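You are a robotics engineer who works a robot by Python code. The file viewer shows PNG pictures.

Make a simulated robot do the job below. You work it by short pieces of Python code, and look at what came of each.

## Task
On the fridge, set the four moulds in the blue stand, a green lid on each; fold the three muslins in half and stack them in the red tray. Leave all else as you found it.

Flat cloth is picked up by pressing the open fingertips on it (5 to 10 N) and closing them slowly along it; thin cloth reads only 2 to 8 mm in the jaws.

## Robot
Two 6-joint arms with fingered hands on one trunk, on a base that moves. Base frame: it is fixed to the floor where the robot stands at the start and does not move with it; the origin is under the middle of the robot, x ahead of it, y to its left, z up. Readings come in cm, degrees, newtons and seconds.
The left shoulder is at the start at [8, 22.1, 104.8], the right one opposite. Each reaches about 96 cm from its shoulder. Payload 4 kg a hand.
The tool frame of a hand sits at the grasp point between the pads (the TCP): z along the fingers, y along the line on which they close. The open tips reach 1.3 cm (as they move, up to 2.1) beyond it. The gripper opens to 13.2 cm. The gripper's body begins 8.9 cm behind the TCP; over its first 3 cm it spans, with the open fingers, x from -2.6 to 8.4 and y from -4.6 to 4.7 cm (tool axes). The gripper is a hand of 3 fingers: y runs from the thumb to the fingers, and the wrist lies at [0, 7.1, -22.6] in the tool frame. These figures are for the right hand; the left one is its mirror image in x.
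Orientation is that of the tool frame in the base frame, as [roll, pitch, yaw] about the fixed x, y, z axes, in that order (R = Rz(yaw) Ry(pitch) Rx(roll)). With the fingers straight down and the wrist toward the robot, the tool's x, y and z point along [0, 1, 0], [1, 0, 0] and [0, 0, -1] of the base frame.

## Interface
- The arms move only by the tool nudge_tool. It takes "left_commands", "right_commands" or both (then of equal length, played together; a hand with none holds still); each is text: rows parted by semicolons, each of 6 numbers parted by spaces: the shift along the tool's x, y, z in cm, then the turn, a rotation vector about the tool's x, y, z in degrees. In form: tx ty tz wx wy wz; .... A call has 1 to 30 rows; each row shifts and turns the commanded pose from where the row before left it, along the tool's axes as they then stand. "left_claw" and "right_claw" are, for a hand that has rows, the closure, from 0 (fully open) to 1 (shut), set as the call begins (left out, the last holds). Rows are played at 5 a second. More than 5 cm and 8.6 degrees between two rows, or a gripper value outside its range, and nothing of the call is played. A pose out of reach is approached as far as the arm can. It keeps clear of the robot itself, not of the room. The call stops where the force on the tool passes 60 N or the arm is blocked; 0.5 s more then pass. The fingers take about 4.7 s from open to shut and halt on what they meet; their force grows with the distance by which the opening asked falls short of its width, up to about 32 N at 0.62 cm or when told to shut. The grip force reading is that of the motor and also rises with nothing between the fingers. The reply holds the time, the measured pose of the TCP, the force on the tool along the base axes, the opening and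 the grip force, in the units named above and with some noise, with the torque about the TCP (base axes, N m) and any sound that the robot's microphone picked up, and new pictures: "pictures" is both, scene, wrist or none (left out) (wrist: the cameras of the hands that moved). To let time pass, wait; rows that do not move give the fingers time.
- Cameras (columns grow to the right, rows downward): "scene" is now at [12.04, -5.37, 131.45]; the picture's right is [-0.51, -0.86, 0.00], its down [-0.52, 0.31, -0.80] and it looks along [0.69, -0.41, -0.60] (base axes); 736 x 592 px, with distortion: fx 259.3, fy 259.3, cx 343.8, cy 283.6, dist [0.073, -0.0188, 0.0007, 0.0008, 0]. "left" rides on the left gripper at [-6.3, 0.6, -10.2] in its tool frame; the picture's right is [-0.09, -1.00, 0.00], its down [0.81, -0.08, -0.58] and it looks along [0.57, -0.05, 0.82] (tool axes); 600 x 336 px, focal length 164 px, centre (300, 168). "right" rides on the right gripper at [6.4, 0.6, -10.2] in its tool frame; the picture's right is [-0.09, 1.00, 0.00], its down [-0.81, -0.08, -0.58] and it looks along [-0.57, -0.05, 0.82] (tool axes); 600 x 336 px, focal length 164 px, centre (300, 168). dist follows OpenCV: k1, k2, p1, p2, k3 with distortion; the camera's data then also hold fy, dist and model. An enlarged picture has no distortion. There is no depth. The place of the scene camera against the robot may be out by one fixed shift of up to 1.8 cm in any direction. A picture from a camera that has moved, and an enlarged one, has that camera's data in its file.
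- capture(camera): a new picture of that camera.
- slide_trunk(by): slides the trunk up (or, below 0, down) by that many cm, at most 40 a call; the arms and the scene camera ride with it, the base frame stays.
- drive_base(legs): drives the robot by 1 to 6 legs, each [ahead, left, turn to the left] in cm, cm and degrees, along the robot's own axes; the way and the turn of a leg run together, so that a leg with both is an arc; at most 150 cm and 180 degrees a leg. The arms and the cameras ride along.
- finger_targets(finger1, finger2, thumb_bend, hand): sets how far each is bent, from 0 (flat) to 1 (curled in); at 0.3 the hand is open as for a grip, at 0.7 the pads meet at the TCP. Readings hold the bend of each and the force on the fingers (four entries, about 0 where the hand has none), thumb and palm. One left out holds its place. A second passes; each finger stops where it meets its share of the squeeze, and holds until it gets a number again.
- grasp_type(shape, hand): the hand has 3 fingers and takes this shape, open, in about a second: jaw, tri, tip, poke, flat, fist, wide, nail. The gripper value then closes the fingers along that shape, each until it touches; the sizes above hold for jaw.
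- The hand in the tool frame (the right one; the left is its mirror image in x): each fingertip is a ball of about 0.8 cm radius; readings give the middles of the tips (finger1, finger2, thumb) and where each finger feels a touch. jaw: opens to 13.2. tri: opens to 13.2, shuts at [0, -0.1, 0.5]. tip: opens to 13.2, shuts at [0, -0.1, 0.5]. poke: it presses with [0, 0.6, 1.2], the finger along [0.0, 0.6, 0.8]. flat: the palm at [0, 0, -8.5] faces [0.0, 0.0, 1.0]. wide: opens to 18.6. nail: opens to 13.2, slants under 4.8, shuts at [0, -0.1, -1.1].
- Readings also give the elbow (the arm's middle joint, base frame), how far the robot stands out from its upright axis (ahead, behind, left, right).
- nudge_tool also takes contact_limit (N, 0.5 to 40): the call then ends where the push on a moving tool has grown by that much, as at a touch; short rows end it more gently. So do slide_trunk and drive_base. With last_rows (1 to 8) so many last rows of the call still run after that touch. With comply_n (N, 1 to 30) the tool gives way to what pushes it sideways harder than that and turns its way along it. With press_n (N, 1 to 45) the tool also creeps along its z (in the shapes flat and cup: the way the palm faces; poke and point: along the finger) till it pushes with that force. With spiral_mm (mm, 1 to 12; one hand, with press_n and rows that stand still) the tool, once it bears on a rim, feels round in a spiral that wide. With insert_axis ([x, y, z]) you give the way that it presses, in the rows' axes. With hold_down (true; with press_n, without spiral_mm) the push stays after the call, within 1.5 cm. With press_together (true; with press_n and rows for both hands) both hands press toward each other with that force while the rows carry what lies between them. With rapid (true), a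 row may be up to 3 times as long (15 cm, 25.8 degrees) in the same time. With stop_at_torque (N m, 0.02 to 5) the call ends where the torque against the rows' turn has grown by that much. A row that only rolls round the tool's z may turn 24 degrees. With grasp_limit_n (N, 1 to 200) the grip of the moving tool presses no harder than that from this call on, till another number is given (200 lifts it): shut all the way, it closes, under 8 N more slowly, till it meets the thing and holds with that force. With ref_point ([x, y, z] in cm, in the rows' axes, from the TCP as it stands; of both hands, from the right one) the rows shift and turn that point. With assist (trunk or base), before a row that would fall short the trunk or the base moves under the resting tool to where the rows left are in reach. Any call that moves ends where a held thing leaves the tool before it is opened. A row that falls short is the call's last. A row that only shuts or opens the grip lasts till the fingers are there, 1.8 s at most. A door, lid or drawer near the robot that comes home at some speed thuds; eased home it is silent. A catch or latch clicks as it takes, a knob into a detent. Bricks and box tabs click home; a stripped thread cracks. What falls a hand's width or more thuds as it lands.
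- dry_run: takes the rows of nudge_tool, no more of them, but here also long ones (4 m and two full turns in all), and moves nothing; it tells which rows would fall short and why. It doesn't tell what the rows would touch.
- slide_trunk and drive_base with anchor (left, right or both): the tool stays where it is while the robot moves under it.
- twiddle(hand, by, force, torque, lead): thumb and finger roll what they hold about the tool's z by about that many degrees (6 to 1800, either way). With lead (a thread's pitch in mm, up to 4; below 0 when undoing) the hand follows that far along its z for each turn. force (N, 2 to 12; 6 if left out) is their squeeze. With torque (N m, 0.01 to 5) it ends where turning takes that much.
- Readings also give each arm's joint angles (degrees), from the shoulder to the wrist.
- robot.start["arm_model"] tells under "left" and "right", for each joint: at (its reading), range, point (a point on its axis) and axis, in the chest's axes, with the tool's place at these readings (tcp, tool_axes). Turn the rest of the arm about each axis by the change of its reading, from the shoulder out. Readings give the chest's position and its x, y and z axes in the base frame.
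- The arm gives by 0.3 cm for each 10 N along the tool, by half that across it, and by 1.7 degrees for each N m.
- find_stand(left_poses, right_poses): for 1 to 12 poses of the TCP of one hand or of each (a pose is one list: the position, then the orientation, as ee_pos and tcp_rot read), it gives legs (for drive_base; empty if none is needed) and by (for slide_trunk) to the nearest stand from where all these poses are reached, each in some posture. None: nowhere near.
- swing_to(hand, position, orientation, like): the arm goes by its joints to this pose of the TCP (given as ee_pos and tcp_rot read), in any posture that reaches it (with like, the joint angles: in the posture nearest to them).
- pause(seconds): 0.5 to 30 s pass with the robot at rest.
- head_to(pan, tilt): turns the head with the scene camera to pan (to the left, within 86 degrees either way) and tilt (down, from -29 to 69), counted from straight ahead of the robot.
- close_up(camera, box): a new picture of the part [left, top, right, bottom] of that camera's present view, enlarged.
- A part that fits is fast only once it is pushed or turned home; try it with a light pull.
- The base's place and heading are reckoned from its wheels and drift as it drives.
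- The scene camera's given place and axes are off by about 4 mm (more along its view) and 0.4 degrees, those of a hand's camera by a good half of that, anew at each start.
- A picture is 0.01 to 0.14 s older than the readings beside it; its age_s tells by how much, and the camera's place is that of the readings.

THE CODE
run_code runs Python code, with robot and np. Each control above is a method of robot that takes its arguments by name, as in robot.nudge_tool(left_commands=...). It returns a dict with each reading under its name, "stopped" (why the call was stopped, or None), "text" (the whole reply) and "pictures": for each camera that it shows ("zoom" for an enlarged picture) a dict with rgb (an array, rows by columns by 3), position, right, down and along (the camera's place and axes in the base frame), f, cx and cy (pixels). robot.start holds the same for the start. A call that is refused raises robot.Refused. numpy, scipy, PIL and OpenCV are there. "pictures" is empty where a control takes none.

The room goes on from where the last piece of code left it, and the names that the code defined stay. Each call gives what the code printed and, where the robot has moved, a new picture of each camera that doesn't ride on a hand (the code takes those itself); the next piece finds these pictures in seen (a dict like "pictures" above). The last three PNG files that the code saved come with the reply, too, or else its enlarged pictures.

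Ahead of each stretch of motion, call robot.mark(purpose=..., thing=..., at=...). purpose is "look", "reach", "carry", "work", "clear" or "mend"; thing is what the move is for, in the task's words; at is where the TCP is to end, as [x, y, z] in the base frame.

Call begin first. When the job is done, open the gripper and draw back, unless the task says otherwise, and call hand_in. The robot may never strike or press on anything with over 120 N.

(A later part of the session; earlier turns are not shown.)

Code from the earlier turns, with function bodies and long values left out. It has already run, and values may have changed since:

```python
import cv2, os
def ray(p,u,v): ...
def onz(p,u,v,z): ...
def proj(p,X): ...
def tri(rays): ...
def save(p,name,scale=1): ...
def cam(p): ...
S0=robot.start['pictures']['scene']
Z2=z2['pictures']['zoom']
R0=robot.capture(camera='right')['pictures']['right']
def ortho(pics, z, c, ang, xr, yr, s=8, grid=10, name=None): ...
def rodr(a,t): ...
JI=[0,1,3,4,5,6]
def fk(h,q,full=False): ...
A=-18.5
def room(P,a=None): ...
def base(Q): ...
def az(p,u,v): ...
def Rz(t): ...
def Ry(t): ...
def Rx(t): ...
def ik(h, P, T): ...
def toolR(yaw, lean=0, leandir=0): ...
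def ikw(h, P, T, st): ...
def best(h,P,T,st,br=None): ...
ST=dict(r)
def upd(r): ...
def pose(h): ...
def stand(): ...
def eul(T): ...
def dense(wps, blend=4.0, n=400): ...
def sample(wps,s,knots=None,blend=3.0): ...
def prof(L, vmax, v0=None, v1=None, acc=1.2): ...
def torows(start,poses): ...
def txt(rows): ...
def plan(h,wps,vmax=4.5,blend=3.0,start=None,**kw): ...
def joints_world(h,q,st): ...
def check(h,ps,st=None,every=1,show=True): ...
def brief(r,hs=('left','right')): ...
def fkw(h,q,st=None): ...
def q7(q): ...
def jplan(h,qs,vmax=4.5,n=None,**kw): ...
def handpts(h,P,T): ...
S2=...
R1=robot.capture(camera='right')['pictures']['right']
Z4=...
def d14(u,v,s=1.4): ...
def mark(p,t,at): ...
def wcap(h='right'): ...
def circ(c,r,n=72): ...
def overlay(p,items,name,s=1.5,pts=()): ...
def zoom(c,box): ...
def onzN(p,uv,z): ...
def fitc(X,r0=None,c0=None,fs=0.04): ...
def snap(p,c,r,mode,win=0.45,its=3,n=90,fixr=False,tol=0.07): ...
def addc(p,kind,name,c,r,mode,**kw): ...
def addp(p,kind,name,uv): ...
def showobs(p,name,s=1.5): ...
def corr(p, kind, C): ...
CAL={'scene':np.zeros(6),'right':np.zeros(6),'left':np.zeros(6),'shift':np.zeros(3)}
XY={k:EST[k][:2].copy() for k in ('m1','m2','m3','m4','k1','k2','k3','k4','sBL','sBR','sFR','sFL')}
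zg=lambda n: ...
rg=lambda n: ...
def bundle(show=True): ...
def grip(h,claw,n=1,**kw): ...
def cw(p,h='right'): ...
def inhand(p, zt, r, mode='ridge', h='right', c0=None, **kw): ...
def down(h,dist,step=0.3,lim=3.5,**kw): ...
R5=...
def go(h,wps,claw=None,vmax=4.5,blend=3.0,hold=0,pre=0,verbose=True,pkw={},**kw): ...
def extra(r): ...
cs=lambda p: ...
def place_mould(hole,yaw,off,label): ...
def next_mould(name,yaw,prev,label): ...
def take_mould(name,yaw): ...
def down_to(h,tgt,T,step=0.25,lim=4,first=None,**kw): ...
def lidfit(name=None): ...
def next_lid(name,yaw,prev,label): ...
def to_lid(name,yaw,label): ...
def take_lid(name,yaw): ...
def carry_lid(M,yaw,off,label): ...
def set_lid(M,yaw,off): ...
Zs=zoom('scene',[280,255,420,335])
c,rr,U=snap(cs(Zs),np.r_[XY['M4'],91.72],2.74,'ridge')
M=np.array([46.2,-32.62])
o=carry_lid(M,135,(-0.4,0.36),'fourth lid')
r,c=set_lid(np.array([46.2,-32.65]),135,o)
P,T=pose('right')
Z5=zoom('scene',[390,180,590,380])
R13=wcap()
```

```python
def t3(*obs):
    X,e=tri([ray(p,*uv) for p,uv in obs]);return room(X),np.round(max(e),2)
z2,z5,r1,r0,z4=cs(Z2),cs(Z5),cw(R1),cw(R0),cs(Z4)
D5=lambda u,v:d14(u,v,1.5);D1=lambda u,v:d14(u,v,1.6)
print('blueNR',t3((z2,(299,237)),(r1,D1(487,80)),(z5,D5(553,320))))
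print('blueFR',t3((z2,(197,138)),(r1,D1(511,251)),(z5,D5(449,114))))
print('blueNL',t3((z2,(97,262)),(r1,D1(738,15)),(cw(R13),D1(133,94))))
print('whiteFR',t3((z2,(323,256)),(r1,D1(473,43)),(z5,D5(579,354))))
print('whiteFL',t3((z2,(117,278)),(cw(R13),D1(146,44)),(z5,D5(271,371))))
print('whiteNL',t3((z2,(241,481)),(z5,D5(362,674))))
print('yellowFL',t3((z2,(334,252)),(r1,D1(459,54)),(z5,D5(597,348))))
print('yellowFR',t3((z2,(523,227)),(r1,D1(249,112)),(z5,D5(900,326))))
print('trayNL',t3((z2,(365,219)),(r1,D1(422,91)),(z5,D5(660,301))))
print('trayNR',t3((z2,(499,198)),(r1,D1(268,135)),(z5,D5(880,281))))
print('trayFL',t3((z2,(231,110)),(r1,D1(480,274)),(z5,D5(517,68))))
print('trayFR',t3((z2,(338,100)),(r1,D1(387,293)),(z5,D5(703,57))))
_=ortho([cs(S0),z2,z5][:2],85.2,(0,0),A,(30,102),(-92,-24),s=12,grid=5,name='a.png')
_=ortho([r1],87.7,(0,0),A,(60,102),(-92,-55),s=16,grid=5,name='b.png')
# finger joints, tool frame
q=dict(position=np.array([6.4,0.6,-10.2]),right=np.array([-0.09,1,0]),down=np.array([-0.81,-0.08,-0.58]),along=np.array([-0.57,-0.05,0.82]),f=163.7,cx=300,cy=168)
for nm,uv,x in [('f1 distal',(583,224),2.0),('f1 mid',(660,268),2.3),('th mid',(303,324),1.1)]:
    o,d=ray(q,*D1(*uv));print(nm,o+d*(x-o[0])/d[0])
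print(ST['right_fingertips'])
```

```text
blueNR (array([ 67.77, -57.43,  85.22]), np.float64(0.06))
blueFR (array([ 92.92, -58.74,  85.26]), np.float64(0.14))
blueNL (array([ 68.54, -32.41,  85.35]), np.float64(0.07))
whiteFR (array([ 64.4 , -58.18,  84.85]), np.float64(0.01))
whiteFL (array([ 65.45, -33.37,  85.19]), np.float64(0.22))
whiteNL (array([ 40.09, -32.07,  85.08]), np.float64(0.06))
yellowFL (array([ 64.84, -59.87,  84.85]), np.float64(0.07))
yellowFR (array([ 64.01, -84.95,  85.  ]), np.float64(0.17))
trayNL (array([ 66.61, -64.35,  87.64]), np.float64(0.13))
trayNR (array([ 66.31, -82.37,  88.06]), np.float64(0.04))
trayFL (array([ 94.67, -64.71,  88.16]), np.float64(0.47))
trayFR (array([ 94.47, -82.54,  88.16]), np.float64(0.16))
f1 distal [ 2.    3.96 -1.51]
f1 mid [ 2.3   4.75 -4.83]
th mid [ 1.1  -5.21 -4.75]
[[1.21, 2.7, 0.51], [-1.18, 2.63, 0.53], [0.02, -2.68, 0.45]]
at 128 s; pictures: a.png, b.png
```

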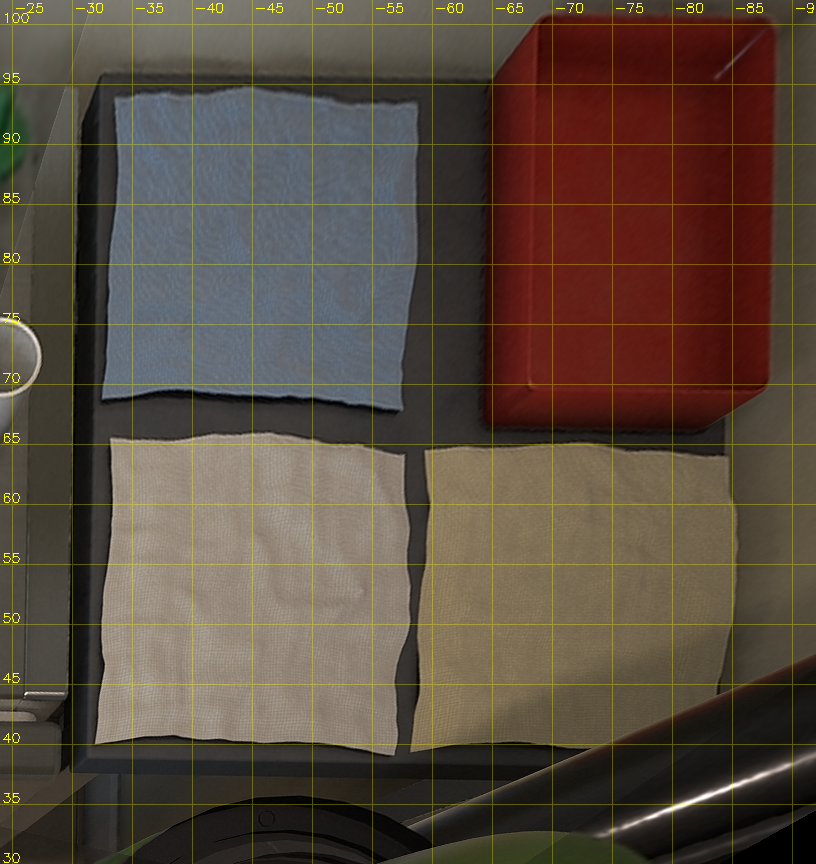

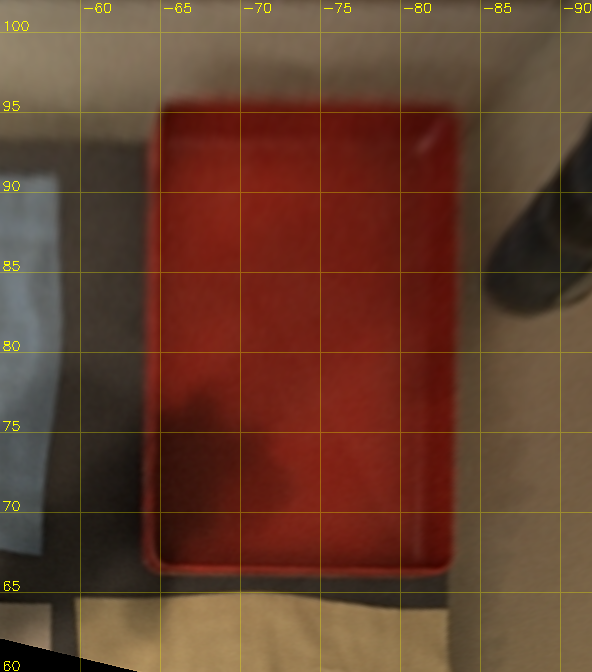

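```python
def toolR2(yaw,left=0,back=0):
    # room axes: body leans to +v by `left`, and to -u by `back`
    return Rx(-left)@Ry(-back)@toolR(yaw)
def segd(p1,q1,p2,q2):
    d1=q1-p1;d2=q2-p2;r=p1-p2;a=d1@d1+1e-9;e=d2@d2+1e-9;f=d2@r;c=d1@r;b=d1@d2;den=a*e-b*b
    s=np.clip((b*f-c*e)/den,0,1) if den>1e-6 else 0.;t=(b*s+f)/e
    if t<0:t=0;s=np.clip(-c/a,0,1)
    elif t>1:t=1;s=np.clip((b-c)/a,0,1)
    return np.linalg.norm(p1+d1*s-p2-d2*t)
def armpts(h,q,st):
    s=1 if h=='left' else -1;R=Rz(st[2]);S=np.array([7.81,22.1*s,0])
    E=S+Rz(s*q[0])@Ry(-q[1])@np.array([3.85,0,-37.48]);W=E+Rz(s*q[0])@Ry(-q[1]-q[3])@np.array([-3.74,0,-34.21])
    o=np.array([st[0],st[1],st[3]]);return R@S+o,R@E+o,R@W+o
def caps(h,P,T,q,st):
    S,E,W=armpts(h,q,st);m=-1 if h=='left' else 1;P=np.array(P,float);f=lambda x,y,z:P+T@np.array([m*x,y,z])
    return [(S,E,6.0),(E,W,4.8),(W,f(0,1,-14),5.0),(f(0,2,-9),f(0,2,-13),3.0),(f(0,-2,-9),f(0,-2,-13),3.0),(f(6.4,.6,-10.2),f(3,2,-16),2.3),(f(0,4.5,-4.8),f(0,3,-9),2.6),(f(0,-4.8,-4.8),f(0,-3,-9),1.6)]
def envclear(C):
    out=99
    for a,b,r in C:
        for t in (0,.25,.5,.75,1):
            p=a+(b-a)*t
            out=min(out,p[1]+87-r,98-p[0]-r)
            dz=max(p[2]-85,0);du=max(37.5-p[0],0);out=min(out,np.hypot(dz,du)-r+ (1.0 if r<2.7 else 0))
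            d=np.array([max(48-p[0],p[0]-58,0),max(-21-p[1],p[1]-16,0),max(p[2]-94.4,0)]);out=min(out,np.linalg.norm(d)-r)
    return out
def evalpose(PL,TL,PR,TR,st,full=True):
    mL,qL,DL=best('left',PL,TL,st,-1);mR,qR,DR=best('right',PR,TR,st,-1)
    if qL is None or qR is None: return dict(m=min(mL,mR),D=max(DL,DR),self=-9,env=-9,qL=qL,qR=qR)
    o=dict(m=min(mL,mR),D=max(DL,DR),qL=qL,qR=qR,self=9,env=9)
    if full:
        CL=caps('left',PL,TL,qL,st);CR=caps('right',PR,TR,qR,st)
        o['self']=min(segd(a,b,c,d)-r1-r2 for a,b,r1 in CL for c,d,r2 in CR);o['env']=min(envclear(CL),envclear(CR))
    return o
def score(o): return min(o['m']/3,(71.6-o['D'])*2,o['self']*1.5,o['env'])
def pair(c,z,a=7.5,left=0,back=0,yR=-90,rot=0):
    e=Rz(rot)@np.array([a,0,0]);C=np.array([c[0],c[1],z])
    return C+e,Rz(rot)@toolR2(90,left,back),C-e,Rz(rot)@toolR2(yR,left,back)
CL={'blue':(81,-45.5),'white':(52.4,-45.2),'yellow':(52.3,-72)}
def phases(yR):
    return {'blue':[pair(CL['blue'],86.4,yR=yR),pair(CL['blue'],101,left=15,back=5,yR=yR)],
     'white':[pair(CL['white'],86.4,yR=yR),pair(CL['white'],101,left=10,back=10,yR=yR)],
     'yellow':[pair(CL['yellow'],86.4,yR=yR),pair(CL['yellow'],101,left=15,back=10,yR=yR)],
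     'tray':[pair((80.7,-78.5),101,left=25,back=10,yR=yR),pair((80.7,-78.5),97,left=25,back=10,yR=yR),pair((80.7,-69),88.3,left=12,back=8,yR=yR)]}
import itertools,time
t0=time.time();res=[]
for yR in (-90,):
  ph=phases(yR)
  for u0,v0,hd in itertools.product((10,14,18,22),(-42,-47,-52),(0,-10,-20)):
    tab={k:[min(score(evalpose(*p,(u0,v0,hd,tz),False)) for p in v) for tz in (124,130,136,142,148)] for k,v in ph.items()}
    res.append((min(max(v) for v in tab.values()),np.min(list(tab.values()),0).max(),yR,u0,v0,hd,{k:np.round(v,0).tolist() for k,v in tab.items()}))
res.sort(key=lambda x:-x[0]-x[1])
for x in res[:8]: print(np.round(x[:6],1),x[6])
print(time.time()-t0)
```

```text
[  1.6   1.6 -90.   22.  -47.  -20. ] {'blue': [-2.0, -0.0, 2.0, 5.0, 7.0], 'white': [-8.0, -4.0, -2.0, 0.0, 3.0], 'yellow': [-13.0, -10.0, -6.0, -2.0, 2.0], 'tray': [-8.0, -6.0, -3.0, -0.0, 3.0]}
[  1.6   1.6 -90.   22.  -52.  -20. ] {'blue': [-1.0, 1.0, 3.0, 4.0, 6.0], 'white': [-6.0, -4.0, -2.0, 0.0, 3.0], 'yellow': [-13.0, -9.0, -5.0, -1.0, 2.0], 'tray': [-8.0, -5.0, -3.0, 0.0, 3.0]}
[  3.1  -0.4 -90.   18.  -52.  -20. ] {'blue': [1.0, 2.0, 3.0, 5.0, -0.0], 'white': [-5.0, -2.0, -0.0, 2.0, 4.0], 'yellow': [-12.0, -9.0, -5.0, -1.0, 3.0], 'tray': [-6.0, -4.0, -1.0, 1.0, 4.0]}
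[  2.4  -0.9 -90.   14.  -52.  -20. ] {'blue': [2.0, 3.0, 4.0, -1.0, -55.0], 'white': [-5.0, -2.0, 1.0, 3.0, 6.0], 'yellow': [-11.0, -8.0, -5.0, -1.0, 3.0], 'tray': [-5.0, -2.0, -0.0, 2.0, -55.0]}
[  0.8   0.6 -90.   18.  -47.  -20. ] {'blue': [-1.0, 1.0, 3.0, 6.0, 2.0], 'white': [-7.0, -3.0, -0.0, 2.0, 5.0], 'yellow': [-12.0, -10.0, -6.0, -2.0, 2.0], 'tray': [-6.0, -4.0, -2.0, 1.0, 1.0]}
[  0.2   0.2 -90.   22.  -52.  -10. ] {'blue': [-2.0, -0.0, 2.0, 5.0, 7.0], 'white': [-7.0, -3.0, -1.0, 2.0, 4.0], 'yellow': [-14.0, -10.0, -5.0, -3.0, 0.0], 'tray': [-9.0, -7.0, -4.0, -1.0, 2.0]}
[ -0.2  -0.2 -90.   22.  -42.  -20. ] {'blue': [-3.0, -1.0, 1.0, 3.0, 6.0], 'white': [-9.0, -5.0, -1.0, 1.0, 4.0], 'yellow': [-13.0, -11.0, -8.0, -4.0, -0.0], 'tray': [-8.0, -6.0, -3.0, -1.0, 2.0]}
[ -0.4  -0.4 -90.   22.  -47.  -10. ] {'blue': [-3.0, -1.0, 1.0, 4.0, 6.0], 'white': [-9.0, -4.0, -0.0, 2.0, 5.0], 'yellow': [-13.0, -11.0, -6.0, -2.0, 0.0], 'tray': [-9.0, -7.0, -4.0, -1.0, -0.0]}
0.25501203536987305
at 128 s; pictures: none, as the robot has not moved
```

```python
def baseclear(st):
    cs_=[Rz(st[2])[:2,:2]@np.array(c)+np.array(st[:2]) for c in [(11.5,11.5),(11.5,-11.5),(-17,-11.5),(-17,11.5)]]
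    out=99
    for i in range(4):
        for t in np.linspace(0,1,8):
            p=cs_[i]+(cs_[(i+1)%4]-cs_[i])*t
            out=min(out,p[1]+85.2-12,np.hypot(max(36.8-p[0],0),max(-29.3-p[1],0))-12)
    S=Rz(st[2])[:2,:2]@np.array([7.8,-22.1])+np.array(st[:2]);return min(out,S[1]+87-9.5)
def phases2(yR):
    return {'blueP':[pair(CL['blue'],86.4,yR=yR,rot=-2)],'whiteP':[pair(CL['white'],86.4,yR=yR,rot=-2)],'yellowP':[pair(CL['yellow'],86.4,yR=yR,rot=-2)],
     'blueU':[pair(CL['blue'],100.5,left=l,back=b,yR=yR) for l in (0,15) for b in (0,10)],
     'whiteU':[pair((56,-47),100.5,left=l,back=b,yR=yR) for l in (-10,0,15) for b in (0,12)],
     'yellowU':[pair((55,-72),100.5,left=l,back=b,yR=yR) for l in (0,15) for b in (0,12)],
     'trayU':[pair((80.7,-78.5),100.5,left=l,back=b,yR=yR) for l in (0,10,20,30) for b in (0,12)],
     'trayE':[pair((80.7,-69),88.3,left=l,back=b,yR=yR) for l in (5,15) for b in (0,8)]}
t0=time.time();res=[]
for yR in (-90,90):
  ph=phases2(yR)
  for u0,v0,hd in itertools.product((6,10,14,18,22,26),(-34,-38,-42,-46,-50,-54),(10,0,-10,-20,-30,-40)):
    bc=baseclear((u0,v0,hd))
    if bc<3: continue
    for tz in (130,136,142,148,154):
        tab={}
        for k,v in ph.items():
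            tab[k]=max(score(evalpose(*p,(u0,v0,hd,tz),False)) for p in v)
            if tab[k]<-3:break
        res.append((min(tab.values()),yR,u0,v0,hd,tz,bc,{k:round(v,1) for k,v in tab.items()}))
res.sort(key=lambda x:-x[0])
for y in (-90,90):
    for x in [x for x in res if x[1]==y][:7]: print(np.round(x[:7],1),{k:float(v) for k,v in x[7].items()})
print(time.time()-t0)
```

```text
[ -0.3 -90.   14.  -50.  -20.  142.    4. ] {'blueP': 0.7, 'whiteP': 6.8, 'yellowP': 3.2, 'blueU': 7.2, 'whiteU': 4.3, 'yellowU': -0.3, 'trayU': 3.0, 'trayE': 3.1}
[ -0.4 -90.   18.  -50.  -30.  142.    3.9] {'blueP': 0.8, 'whiteP': 6.7, 'yellowP': 3.0, 'blueU': 5.3, 'whiteU': 2.4, 'yellowU': -0.4, 'trayU': 3.0, 'trayE': 8.8}
[ -2.8 -90.   18.  -50.  -40.  136.    4.5] {'blueP': -0.3, 'whiteP': 2.7, 'yellowP': 0.4, 'blueU': 2.4, 'whiteU': -0.8, 'yellowU': -2.8, 'trayU': 2.1, 'trayE': 7.3}
[ -2.9 -90.   14.  -50.  -20.  136.    4. ] {'blueP': 5.8, 'whiteP': 4.2, 'yellowP': 0.6, 'blueU': 5.6, 'whiteU': 1.2, 'yellowU': -2.9, 'trayU': 0.9, 'trayE': 6.1}
[ -3.  -90.   18.  -50.  -30.  136.    3.9] {'blueP': 4.9, 'whiteP': 4.0, 'yellowP': 0.5, 'blueU': 3.6, 'whiteU': 0.1, 'yellowU': -3.0, 'trayU': 0.9, 'trayE': 6.0}
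[ -3.4 -90.   10.  -46.  -20.  136.    3.6] {'blueP': 1.0, 'whiteP': 5.2, 'yellowP': -0.4, 'blueU': 6.9, 'whiteU': 2.3, 'yellowU': -3.4}
[ -3.5 -90.   10.  -46.  -10.  130.    3.4] {'blueP': -0.1, 'whiteP': 3.3, 'yellowP': -3.5}
[ -9.3  90.   10.  -46.  -10.  130.    3.4] {'blueP': -0.1, 'whiteP': -9.3}
[-54.8  90.    6.  -34.   10.  130.    7.7] {'blueP': -54.8}
[-54.8  90.    6.  -34.   10.  136.    7.7] {'blueP': -54.8}
[-54.8  90.    6.  -34.   10.  142.    7.7] {'blueP': -54.8}
[-54.8  90.    6.  -34.   10.  148.    7.7] {'blueP': -54.8}
[-54.8  90.    6.  -34.   10.  154.    7.7] {'blueP': -54.8}
[-54.8  90.    6.  -34.    0.  130.    7.3] {'blueP': -54.8}
0.15936803817749023
at 128 s; pictures: none, as the robot has not moved
```

```python
ph=phases2(-90)
ph['yellowU']=[pair((57,-70),100.5,left=l,back=b) for l in (0,15) for b in (0,15)]
res=[]
for u0,v0,hd,tz in itertools.product((13,15,17,19,21),(-49,-50.5,-52,-53.5),(-15,-20,-25,-30),(139,142,145,148)):
    st=(u0,v0,hd,tz);bc=baseclear(st)
    if bc<3: continue
    tab={}
    for k,v in ph.items():
        tab[k]=max(score(evalpose(*p,st,False)) for p in v)
        if tab[k]<0:break
    res.append((min(min(tab.values()),bc-1),u0,v0,hd,tz,bc,{k:round(float(v),1) for k,v in tab.items()}))
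res.sort(key=lambda x:-x[0])
for x in res[:8]: print(np.round(x[:6],1),x[6])
st=res[0][1:5]
for k,v in ph.items():
    for p in v:
        o=evalpose(*p,st);print(k,'m %.0f D %.1f self %.1f env %.1f'%(o['m'],o['D'],o['self'],o['env']),None if o['qL'] is None else o['qL'][JI].round(0),None if o['qR'] is None else o['qR'][JI].round(0))
```

```text
[  2.2  19.  -50.5 -25.  145.    3.2] {'blueP': 2.3, 'whiteP': 8.4, 'yellowP': 4.5, 'blueU': 6.4, 'whiteU': 3.8, 'yellowU': 2.8, 'trayU': 3.5, 'trayE': 9.0}
[  2.2  17.  -50.5 -20.  145.    3.2] {'blueP': 2.3, 'whiteP': 8.3, 'yellowP': 4.6, 'blueU': 7.4, 'whiteU': 5.4, 'yellowU': 2.9, 'trayU': 3.5, 'trayE': 5.1}
[  1.5  15.  -50.5 -20.  142.    3.6] {'blueP': 2.0, 'whiteP': 6.8, 'yellowP': 3.3, 'blueU': 6.9, 'whiteU': 4.2, 'yellowU': 1.5, 'trayU': 2.7, 'trayE': 5.0}
[  1.5  17.  -50.5 -25.  142.    3.7] {'blueP': 2.0, 'whiteP': 6.7, 'yellowP': 3.3, 'blueU': 5.9, 'whiteU': 3.4, 'yellowU': 1.5, 'trayU': 2.7, 'trayE': 8.6}
[  1.5  17.  -50.5 -20.  142.    3.2] {'blueP': 5.3, 'whiteP': 7.0, 'yellowP': 3.3, 'blueU': 6.5, 'whiteU': 3.9, 'yellowU': 1.5, 'trayU': 2.1, 'trayE': 8.0}
[  1.4  15.  -50.5 -15.  142.    3.2] {'blueP': 4.5, 'whiteP': 7.0, 'yellowP': 3.3, 'blueU': 7.5, 'whiteU': 4.5, 'yellowU': 1.4, 'trayU': 2.0, 'trayE': 1.5}
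[  1.4  19.  -50.5 -25.  142.    3.2] {'blueP': 5.3, 'whiteP': 7.1, 'yellowP': 3.3, 'blueU': 5.6, 'whiteU': 2.5, 'yellowU': 1.4, 'trayU': 2.1, 'trayE': 8.0}
[  1.4  19.  -50.5 -30.  142.    3.8] {'blueP': 2.2, 'whiteP': 6.6, 'yellowP': 3.2, 'blueU': 5.0, 'whiteU': 2.0, 'yellowU': 1.4, 'trayU': 2.7, 'trayE': 8.5}
blueP m 27 D 70.4 self 2.2 env 0.8 [ 20.  25.  65.  40. -88.  92.] [-46.  42.  37.  40. -66. 100.]
whiteP m 25 D 50.6 self 2.2 env 4.6 [ 14. -20. 117.  40. -90. 101.] [-63.  -4. 103.  31. -73. 128.]
yellowP m 14 D 53.8 self 2.2 env 3.2 [-27.   3.  96.  27. -68. 136.] [ -15.  -15.  113.   41. -101.   89.]
blueU m 11 D 64.5 self 0.3 env 0.8 [  20.   27.   86.   41. -104.  109.] [-46.  39.  65.  37. -88. 115.]
blueU m 16 D 61.2 self 0.0 env 2.7 [ 20.  21.  95.  40. -99. 104.] [-47.  32.  76.  33. -84. 112.]
blueU m 13 D 66.4 self 0.3 env 0.8 [  26.   25.   84.   57. -102.  105.] [-51.  44.  58.  22. -90. 118.]
blueU m 19 D 63.1 self 0.2 env 2.7 [ 26.  19.  92.  55. -96. 101.] [-52.  37.  70.  19. -88. 115.]
whiteU m 4 D 42.6 self 0.9 env 7.2 [   5.   -6.  131.   30. -111.  125.] [-52.   0. 120.  43. -91. 129.]
whiteU m 10 D 39.6 self 1.2 env 7.1 [   2.  -14.  137.   24. -100.  117.] [-56.  -6. 126.  36. -81. 124.]
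whiteU m 7 D 43.4 self 0.7 env 7.2 [  13.   -9.  132.   41. -108.  121.] [-57.   4. 118.  33. -97. 134.]
whiteU m 9 D 40.4 self 1.2 env 7.2 [ 10. -17. 138.  36. -97. 113.] [-61.  -2. 124.  25. -88. 129.]
whiteU m 10 D 46.0 self 0.1 env 7.2 [  24.  -12.  130.   58. -105.  114.] [ -64.   10.  113.   20. -105.  137.]
whiteU m 11 D 43.0 self 0.4 env 7.2 [ 23. -20. 136.  54. -94. 104.] [-69.   4. 119.  12. -98. 132.]
yellowU m -3 D 46.7 self 2.2 env 4.9 [-20.   9. 112.  27. -90. 143.] [ -19.   -2.  126.   47. -118.  109.]
yellowU m 8 D 43.7 self 0.9 env 4.9 [-26.   3. 118.  15. -81. 139.] [ -18.  -12.  134.   44. -107.   96.]
yellowU m -4 D 44.8 self 2.2 env 7.2 [-14.   2. 115.  41. -79. 136.] [ -30.   -2.  127.   29. -119.  111.]
yellowU m 8 D 41.8 self 0.9 env 6.8 [-21.  -4. 121.  28. -67. 133.] [ -31.  -11.  135.   25. -107.  100.]
trayU m 4 D 68.5 self 2.2 env -3.6 [-11.  48.  49.  33. -74. 123.] [ -13.   34.   74.   43. -111.   93.]
trayU m 9 D 65.1 self 1.2 env -3.6 [-13.  40.  63.  26. -70. 122.] [ -12.   26.   86.   44. -106.   88.]
trayU m 4 D 67.0 self 2.2 env 0.5 [ -8.  43.  56.  43. -72. 119.] [ -17.   33.   77.   32. -111.   94.]
trayU m 9 D 63.6 self 1.2 env 0.4 [-10.  35.  68.  36. -66. 118.] [ -16.   26.   89.   33. -106.   88.]
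trayU m 4 D 66.1 self 2.2 env 1.1 [ -5.  39.  59.  54. -69. 113.] [ -21.   32.   79.   22. -111.   94.]
trayU m 10 D 62.7 self 1.2 env 3.3 [ -7.  31.  71.  47. -62. 113.] [ -21.   25.   90.   22. -105.   87.]
trayU m 5 D 65.9 self 2.2 env 1.1 [ -2.  36.  60.  65. -67. 106.] [ -25.   32.   78.   11. -110.   94.]
trayU m 10 D 62.5 self 1.2 env 3.4 [ -5.  28.  72.  60. -58. 105.] [ -25.   25.   90.   11. -105.   87.]
trayE m 24 D 68.5 self 2.2 env 1.1 [ -1.  36.  49.  43. -68. 105.] [-25.  30.  61.  35. -91.  90.]
trayE m 28 D 66.2 self 1.5 env 2.6 [ -3.  30.  59.  40. -64. 105.] [-25.  24.  70.  35. -87.  87.]
trayE m 25 D 68.2 self 2.2 env 1.1 [  2.  33.  50.  55. -67.  98.] [-29.  30.  61.  25. -90.  94.]
trayE m 28 D 65.9 self 1.5 env 2.6 [  1.  27.  60.  52. -62.  98.] [-29.  25.  70.  25. -87.  91.]
at 128 s; pictures: none, as the robot has not moved
```

```python
Zw=zoom('scene',[400,100,600,220]);save(Zw,'a.png',1.3)
for uw in (97,98,99,100):
    # plan of the wall from two views, compared by correlation
    vs=np.arange(-80,-40,0.1);zs=np.arange(93,108,0.1);V,Zz=np.meshgrid(vs,zs);P=base(np.stack([np.full_like(V,uw),V,Zz],-1).reshape(-1,3))
    pass
def wallim(p,uw):
    vs=np.arange(-84,-45,0.1);zs=np.arange(92,106,0.1);V,Zz=np.meshgrid(vs,zs);P=base(np.stack([np.full_like(V,uw),V,Zz],-1).reshape(-1,3))
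    uv=proj(p,P).reshape(*V.shape,2).astype(np.float32);g=cv2.remap(p['rgb'].mean(2).astype(np.float32),uv[...,0],uv[...,1],cv2.INTER_LINEAR)
    g=cv2.GaussianBlur(g,(0,0),2)-cv2.GaussianBlur(g,(0,0),8);return np.clip(g,-8,8)
for uw in np.arange(96,101.1,0.5):
    a=wallim(cs(Zw),uw);b=wallim(r1,uw);print(uw,round(float(np.corrcoef(a.ravel(),b.ravel())[0,1]),3),end='; ')
```

```text
96.0 0.447; 96.5 0.24; 97.0 0.113; 97.5 0.391; 98.0 0.678; 98.5 0.529; 99.0 0.256; 99.5 0.02; 100.0 -0.015; 100.5 0.038; 101.0 0.019;
at 128 s; pictures: a.png
```

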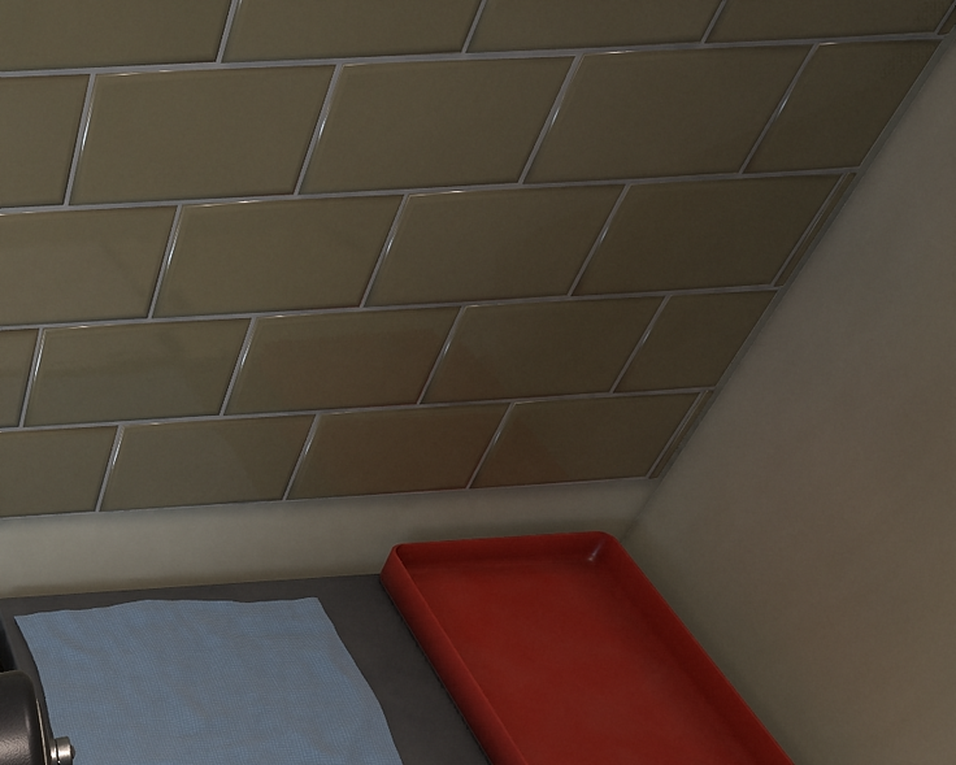

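```python
for uv in [(655,480),(940,40)]:
    o,d=az(cs(Zw),*d14(*uv,1.3));print(o+d*(98.1-o[0])/d[0])
STD=(17,-50.5,-20,145)
PL,TL=np.array([59.5,-41,99.5]),toolR2(90,0,10);PR,TR=np.array([43.3,-50,99.5]),toolR2(-90,0,10)
o=evalpose(PL,TL,PR,TR,STD);print(o)
qLr,qRr=o['qL'],o['qR']
st0=(0.1,0,18.5,145)
qR0=np.array(ST['right_joint angles']);qL0=np.array(ST['left_joint angles'])
for t in np.linspace(0,1,9):
    q=qR0+(qRr-qR0)*t;P,T=fkw('right',q,st0);C=caps('right',P,T,q,st0)
    ql=qL0+(qLr-qL0)*t;Pl,Tl=fkw('left',ql,st0);Cl=caps('left',Pl,Tl,ql,st0)
    H=handpts('left',Pl,Tl);Hr=handpts('right',P,T)
    Pf,Tf=fkw('right',qRr,st0);Cf=caps('right',Pf,Tf,qRr,st0)
    print('R',P,'env %.1f'%envclear(C),'zmin %.1f'%Hr[:,2].min(),'| L',Pl,'umax %.1f zmin %.1f'%(H[:,0].max(),H[:,2].min()),'self %.1f'%min(segd(a,b,c,d)-r1_-r2_ for a,b,r1_ in Cl for c,d,r2_ in Cf))
```

```text
[ 98.1  -87.45  90.41]
[ 98.1  -87.23 121.41]
{'m': np.float64(9.645863255871262), 'D': np.float64(36.596484399735196), 'qL': array([  16.32,  -17.98,    0.  ,  137.35,   40.55, -102.64,  105.25]), 'qR': array([-56.72, -10.62,   0.  , 131.29,  25.89, -87.75, 129.82]), 'self': np.float64(6.908067072941756), 'env': np.float64(5.193583135348561)}
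R [ 54.16 -16.82 108.31] env 16.1 zmin 107.3 | L [15.3  66.02 95.28] umax 25.5 zmin 88.6 self 8.9
R [ 55.03  -4.49 108.19] env 15.8 zmin 106.0 | L [18.05 63.04 95.47] umax 28.2 zmin 89.2 self 9.0
R [ 54.47   5.86 110.12] env 15.1 zmin 105.6 | L [20.52 59.71 95.68] umax 30.4 zmin 89.9 self 9.2
R [ 52.89  13.19 112.38] env 14.6 zmin 105.4 | L [22.7  56.04 95.95] umax 32.3 zmin 90.9 self 9.6
R [ 50.49  17.53 113.14] env 13.9 zmin 104.8 | L [24.54 52.06 96.32] umax 33.7 zmin 92.0 self 9.2
R [ 46.78  19.61 111.36] env 14.2 zmin 103.5 | L [25.98 47.8  96.82] umax 34.7 zmin 93.3 self 8.8
R [ 40.78  20.12 107.33] env 17.1 zmin 101.6 | L [26.99 43.31 97.49] umax 35.4 zmin 94.8 self 8.3
R [ 31.84  19.24 102.65] env 17.5 zmin 99.7 | L [27.51 38.64 98.37] umax 35.6 zmin 96.6 self 7.9
R [20.4  16.85 99.47] env 22.7 zmin 98.5 | L [27.49 33.89 99.48] umax 35.5 zmin 98.5 self 6.9
at 128 s; pictures: none, as the robot has not moved
```

```python
P,T=pose('right');mark('clear','fourth lid',(P[0],P[1],108))
r=upd(robot.slide_trunk(by=145-ST['chest position'][2]));brief(r)
Zs=zoom('scene',[270,285,420,365]);save(Zs,'a.png',1.3)
Pp,Tt=fkw('right',qRr);mark('reach','white muslin (right hand ready)',Pp)
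try:
    r=upd(robot.swing_to(hand='right',position=[float(x) for x in Pp],orientation=[float(x) for x in eul(Tt)],like=[float(x) for x in qRr]));brief(r)
except robot.Refused as e: print(e)
```

```text
t 130.2 stopped None {}
left [35.57, 57.8, 95.11] [134.6, 4.3, 174.7] F [0.9, 1.1, 0.2] w 13.18 gf 0.0 ff [0.1, 0.0, 0.1, 0.1, 0.0, 0.0] q [45.0, -3.1, 0.0, 113.9, -0.1, -103.9, 39.9]
right [46.15, -33.14, 107.98] [179.9, 0.1, -134.6] F [-0.3, 0.3, -0.1] w 3.81 gf 0.1 ff [0.0, 0.0, 0.0, 0.1, 0.0, 0.1] q [10.6, 5.7, 0.0, 131.5, -21.4, -101.5, -157.1]
t 136.1 stopped None {}
left [35.58, 57.84, 95.13] [134.6, 4.3, 174.7] F [0.7, 1.1, 0.1] w 13.18 gf 0.1 ff [0.0, 0.0, 0.1, 0.1, 0.1, 0.1] q [44.9, -3.0, 0.0, 114.0, -0.1, -104.0, 39.9]
right [24.81, 9.65, 99.48] [-180.0, -10.3, 19.8] F [0.6, -0.1, 0.2] w 3.82 gf 0.0 ff [0.1, 0.0, 0.0, 0.0, 0.0, 0.0] q [-57.1, -10.6, 0.0, 131.5, 25.3, -87.6, 130.1]
at 136 s; pictures: scene, a.png
```

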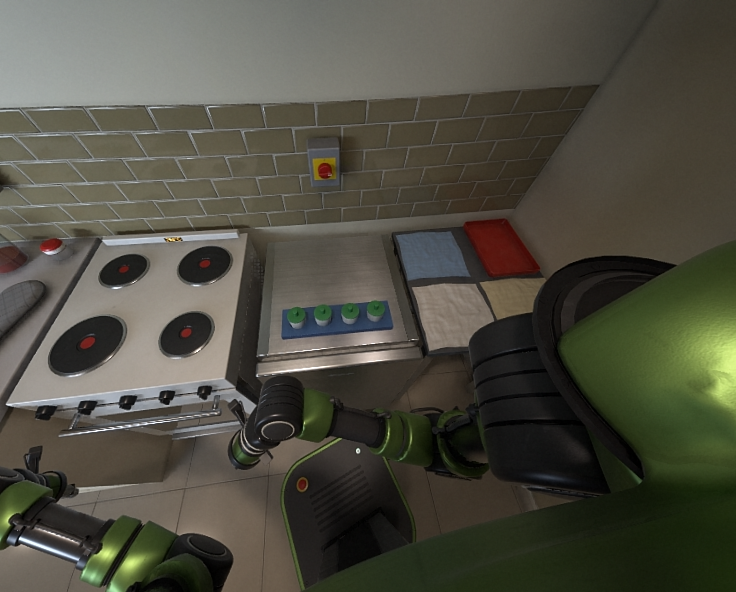

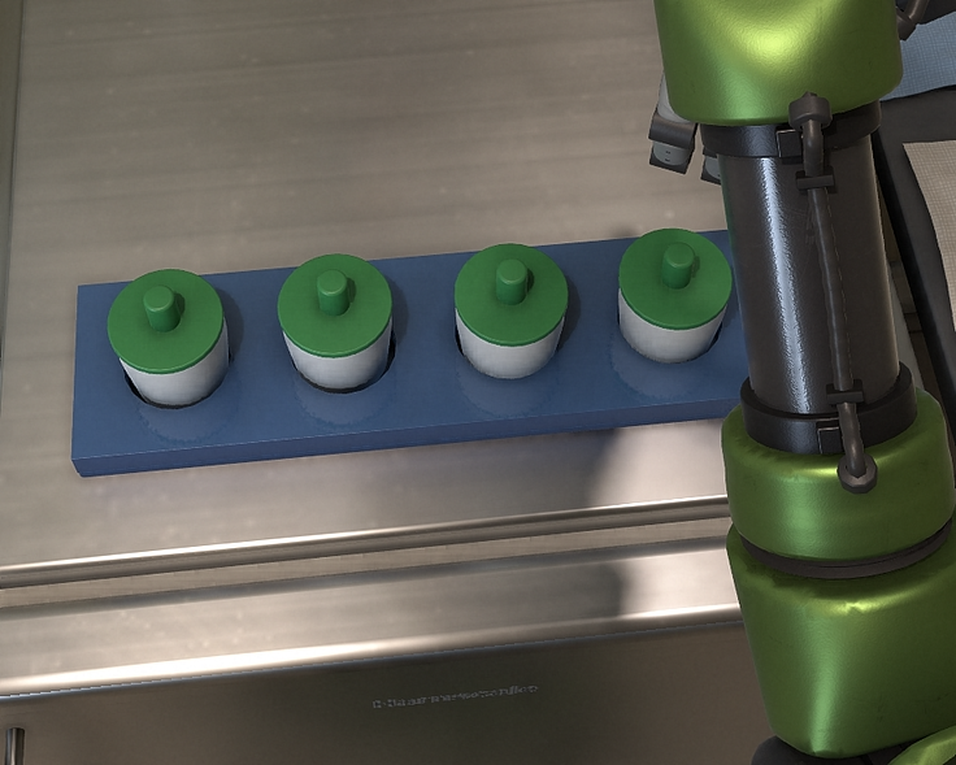

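```python
rowsL,ps=jplan('left',[qLr]);d=robot.dry_run(left_commands=txt(rowsL));print(len(rowsL),d['text'])
mark('reach','white muslin (left hand ready)',ps[-1][0])
if 'every row' in d['text']:
    r=upd(robot.nudge_tool(left_commands=txt(rowsL),left_claw=0.65));brief(r);print(r['stands out'],r['left_fingertips'])
S6=robot.capture(camera='scene')['pictures']['scene'];R14=wcap();L1=wcap('left')
ims=[ortho([p],0,(0,0),A,(-40,60),(-100,30),s=3.2,grid=20) for p in (cs(S2),cs(S6),r0,cw(R14),L1,cw(R5))]
save(np.vstack([np.hstack(ims[:3]),np.hstack(ims[3:])]),'a.png')
save(np.vstack([R14['rgb'],L1['rgb']]),'b.png',1.3)
```

```text
12 every row is in reach
left fingertips at the last pose, as now bent (base frame): [[35.5, 30.7, 99.1], [33.3, 29.9, 98.7], [39.5, 16.3, 99.0]]
t 139.2 stopped None {}
left [36.88, 23.36, 99.4] [-179.8, 10.0, -160.0] F [1.6, 1.3, 0.7] w 4.56 gf 0.1 ff [0.0, 0.0, 0.1, 0.1, 0.0, 0.0] q [16.2, -18.1, 0.0, 137.5, 40.5, -102.4, 105.3]
right [24.78, 9.59, 99.48] [-180.0, -10.3, 19.8] F [0.5, 0.1, 0.4] w 3.82 gf 0.1 ff [0.0, 0.1, 0.1, 0.0, 0.0, 0.0] q [-57.1, -10.7, 0.0, 131.5, 25.4, -87.6, 130.0]
[43.0, 29.0, 35.0, 33.0] [[-1.19, 3.07, 0.51], [1.24, 3.05, 0.4], [0.01, -3.15, 0.42]]
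at 139 s; pictures: scene, a.png, b.png
```

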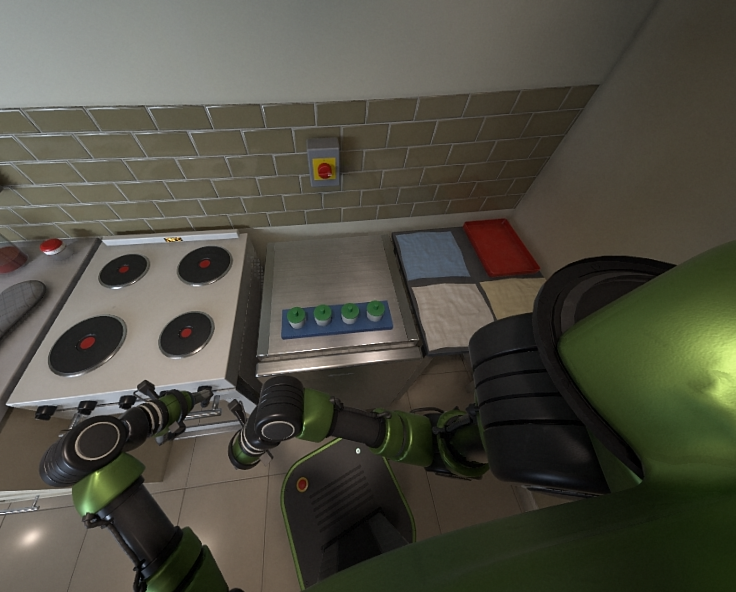

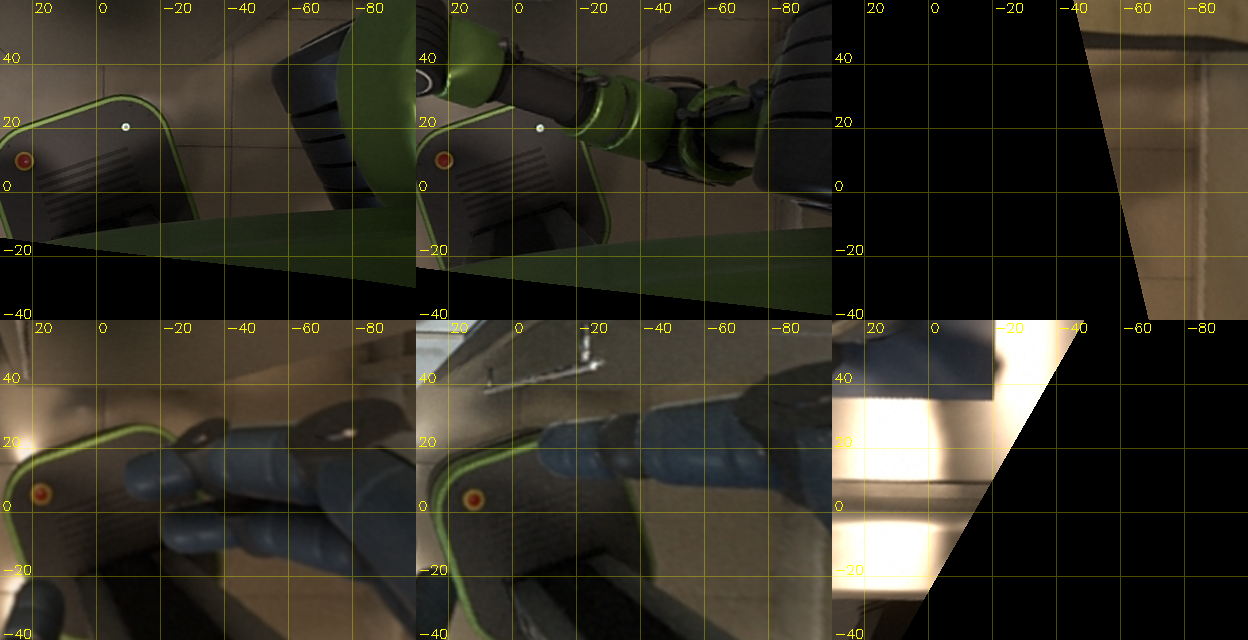

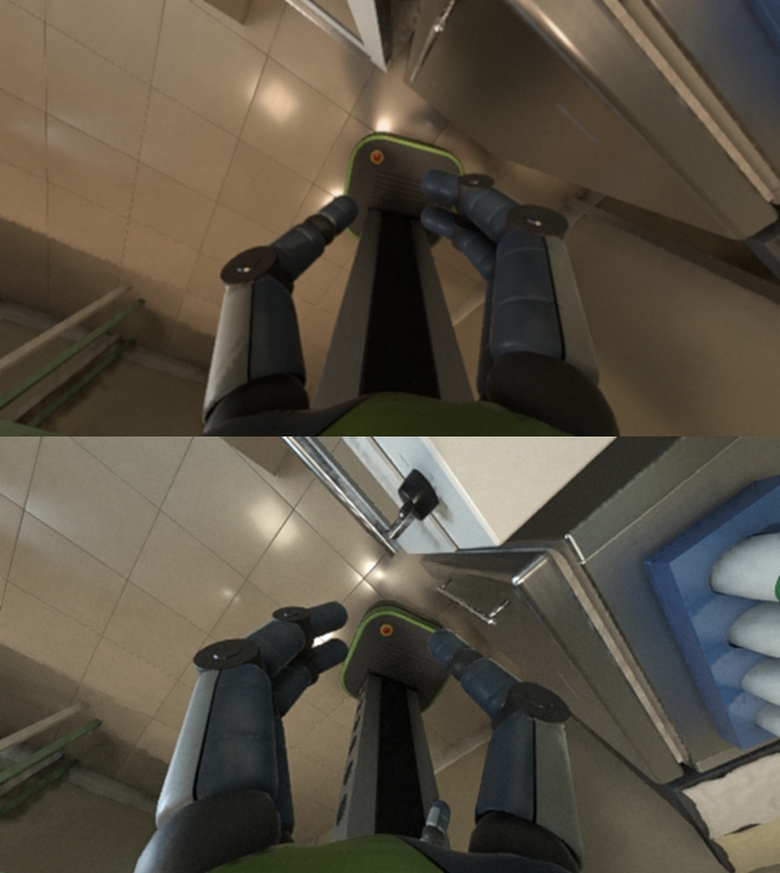

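```python
def leg_to(cur,tgt):
    th=np.radians(tgt[2]-cur[2]);d=Rz(-cur[2])[:2,:2]@(np.array(tgt[:2])-np.array(cur[:2]))
    V=np.eye(2) if abs(th)<1e-6 else np.array([[np.sin(th),-(1-np.cos(th))],[1-np.cos(th),np.sin(th)]])/th
    a=np.linalg.solve(V,d);return [float(a[0]),float(a[1]),float(tgt[2]-cur[2])]
def leg_path(cur,leg,n=10):
    out=[]
    for t in np.linspace(0,1,n+1):
        th=np.radians(leg[2]*t);V=np.eye(2) if abs(th)<1e-6 else np.array([[np.sin(th),-(1-np.cos(th))],[1-np.cos(th),np.sin(th)]])/th
        p=np.array(cur[:2])+Rz(cur[2])[:2,:2]@V@(np.array(leg[:2])*t);out.append((p[0],p[1],cur[2]+leg[2]*t))
    return out
cur=(0.1,0,18.5);leg=leg_to(cur,(3,-48,-24));print(leg,[round(baseclear(s),1) for s in leg_path(cur,leg)])
robot.mark(purpose='look',thing='muslins and red tray',at=ST['left_ee_pos'])
r=upd(robot.head_to(pan=10,tilt=62))
mark('reach','white muslin (drive to the board)',base([59.5,-41,99.5]))
r=upd(robot.drive_base(legs=[leg]));print(r['text'])
S7=r['pictures']['scene'];print(cam(S7))
```

```text
[5.320755983819085, -48.91940620415687, -42.5] [np.float64(10.1), np.float64(8.8), np.float64(7.9), np.float64(7.5), np.float64(7.4), np.float64(6.7), np.float64(5.8), np.float64(5.4), np.float64(5.4), np.float64(7.1), np.float64(6.1)]
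t: 143.8
left_ee_pos: [30.45, -54.7, 99.34]
left_tcp_rot: [-179.8, 10.0, 157.3]
left_ft_force: [2.0, -0.7, 0.2]
left_wrist_torque: [0.1, 0.33, -0.06]
left_grip_width: 4.58
left_grip_force: 0.0
left_shape: jaw
left_bend: [0.56, 0.56, 0.56]
left_finger forces: [0.1, 0.0, 0.0, 0.0, 0.0, 0.0]
left_fingertips: [[-1.19, 3.07, 0.51], [1.24, 3.05, 0.4], [0.01, -3.15, 0.42]]
left_joint angles: [16.3, -18.1, 0.0, 137.4, 40.5, -102.4, 105.2]
left_elbow: [1.0, -32.6, 108.2]
right_ee_pos: [12.18, -56.61, 99.47]
right_tcp_rot: [179.9, -10.3, -22.9]
right_ft_force: [-0.2, 0.0, 0.4]
right_wrist_torque: [0.0, -0.06, 0.01]
right_grip_width: 3.82
right_grip_force: 0.0
right_shape: jaw
right_bend: [0.59, 0.59, 0.59]
right_finger forces: [0.0, 0.0, 0.0, 0.0, 0.0, 0.0]
right_fingertips: [[1.21, 2.7, 0.51], [-1.18, 2.63, 0.53], [0.02, -2.68, 0.45]]
right_joint angles: [-57.1, -10.6, 0.0, 131.5, 25.4, -87.6, 130.0]
right_elbow: [-24.9, -69.4, 107.4]
trunk travel left (down, up): [-70.3, 13.7]
robot x, y, heading: [-12.45, -47.04, -42.9]
stands out: [43.0, 29.0, 35.0, 33.0]
chest position: [-12.37, -46.81, 144.99]
chest axes: [[0.7347, -0.6784, -0.0006], [0.6784, 0.7347, -0.0023], [0.002, 0.0012, 1.0]]
head pan, tilt: [9.9, 62.1]
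{'position': array([ -3.97, -52.79, 167.71]), 'right': array([-0.54, -0.84,  0.  ]), 'down': array([-0.74,  0.48, -0.47]), 'along': array([ 0.39, -0.25, -0.88]), 'f': 259.3, 'cx': 343.8, 'cy': 283.6, 'fy': 259.3, 'dist': array([ 0.07, -0.02,  0.  ,  0.  ,  0.  ]), 'model': 'radial', 'age_s': 0.027}
at 144 s; pictures: scene
```

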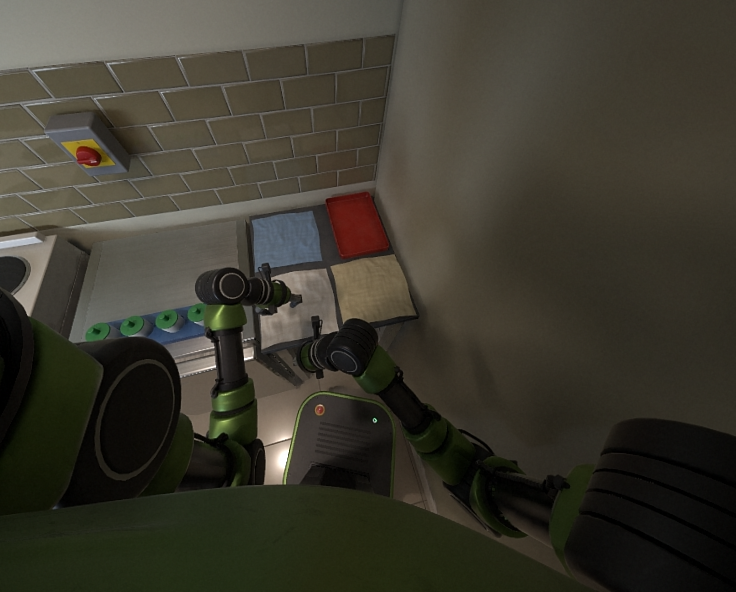

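```python
def scn(p):
    p=dict(p);p['hd']=ST['robot x, y, heading'][2];return corr(p,'scene',CAL)
Z7=scn(zoom('scene',[235,180,435,360]));Z7b=scn(zoom('scene',[220,300,450,500]))
_=ortho([Z7],85.1,(0,0),A,(30,102),(-92,-24),s=12,grid=5,name='a.png')
save(Z7b,'b.png',1.3)
R15=wcap();L2=wcap('left');save(np.vstack([R15['rgb'],L2['rgb']]),'c.png',1.5)
```

```text
at 144 s; pictures: a.png, b.png, c.png
```

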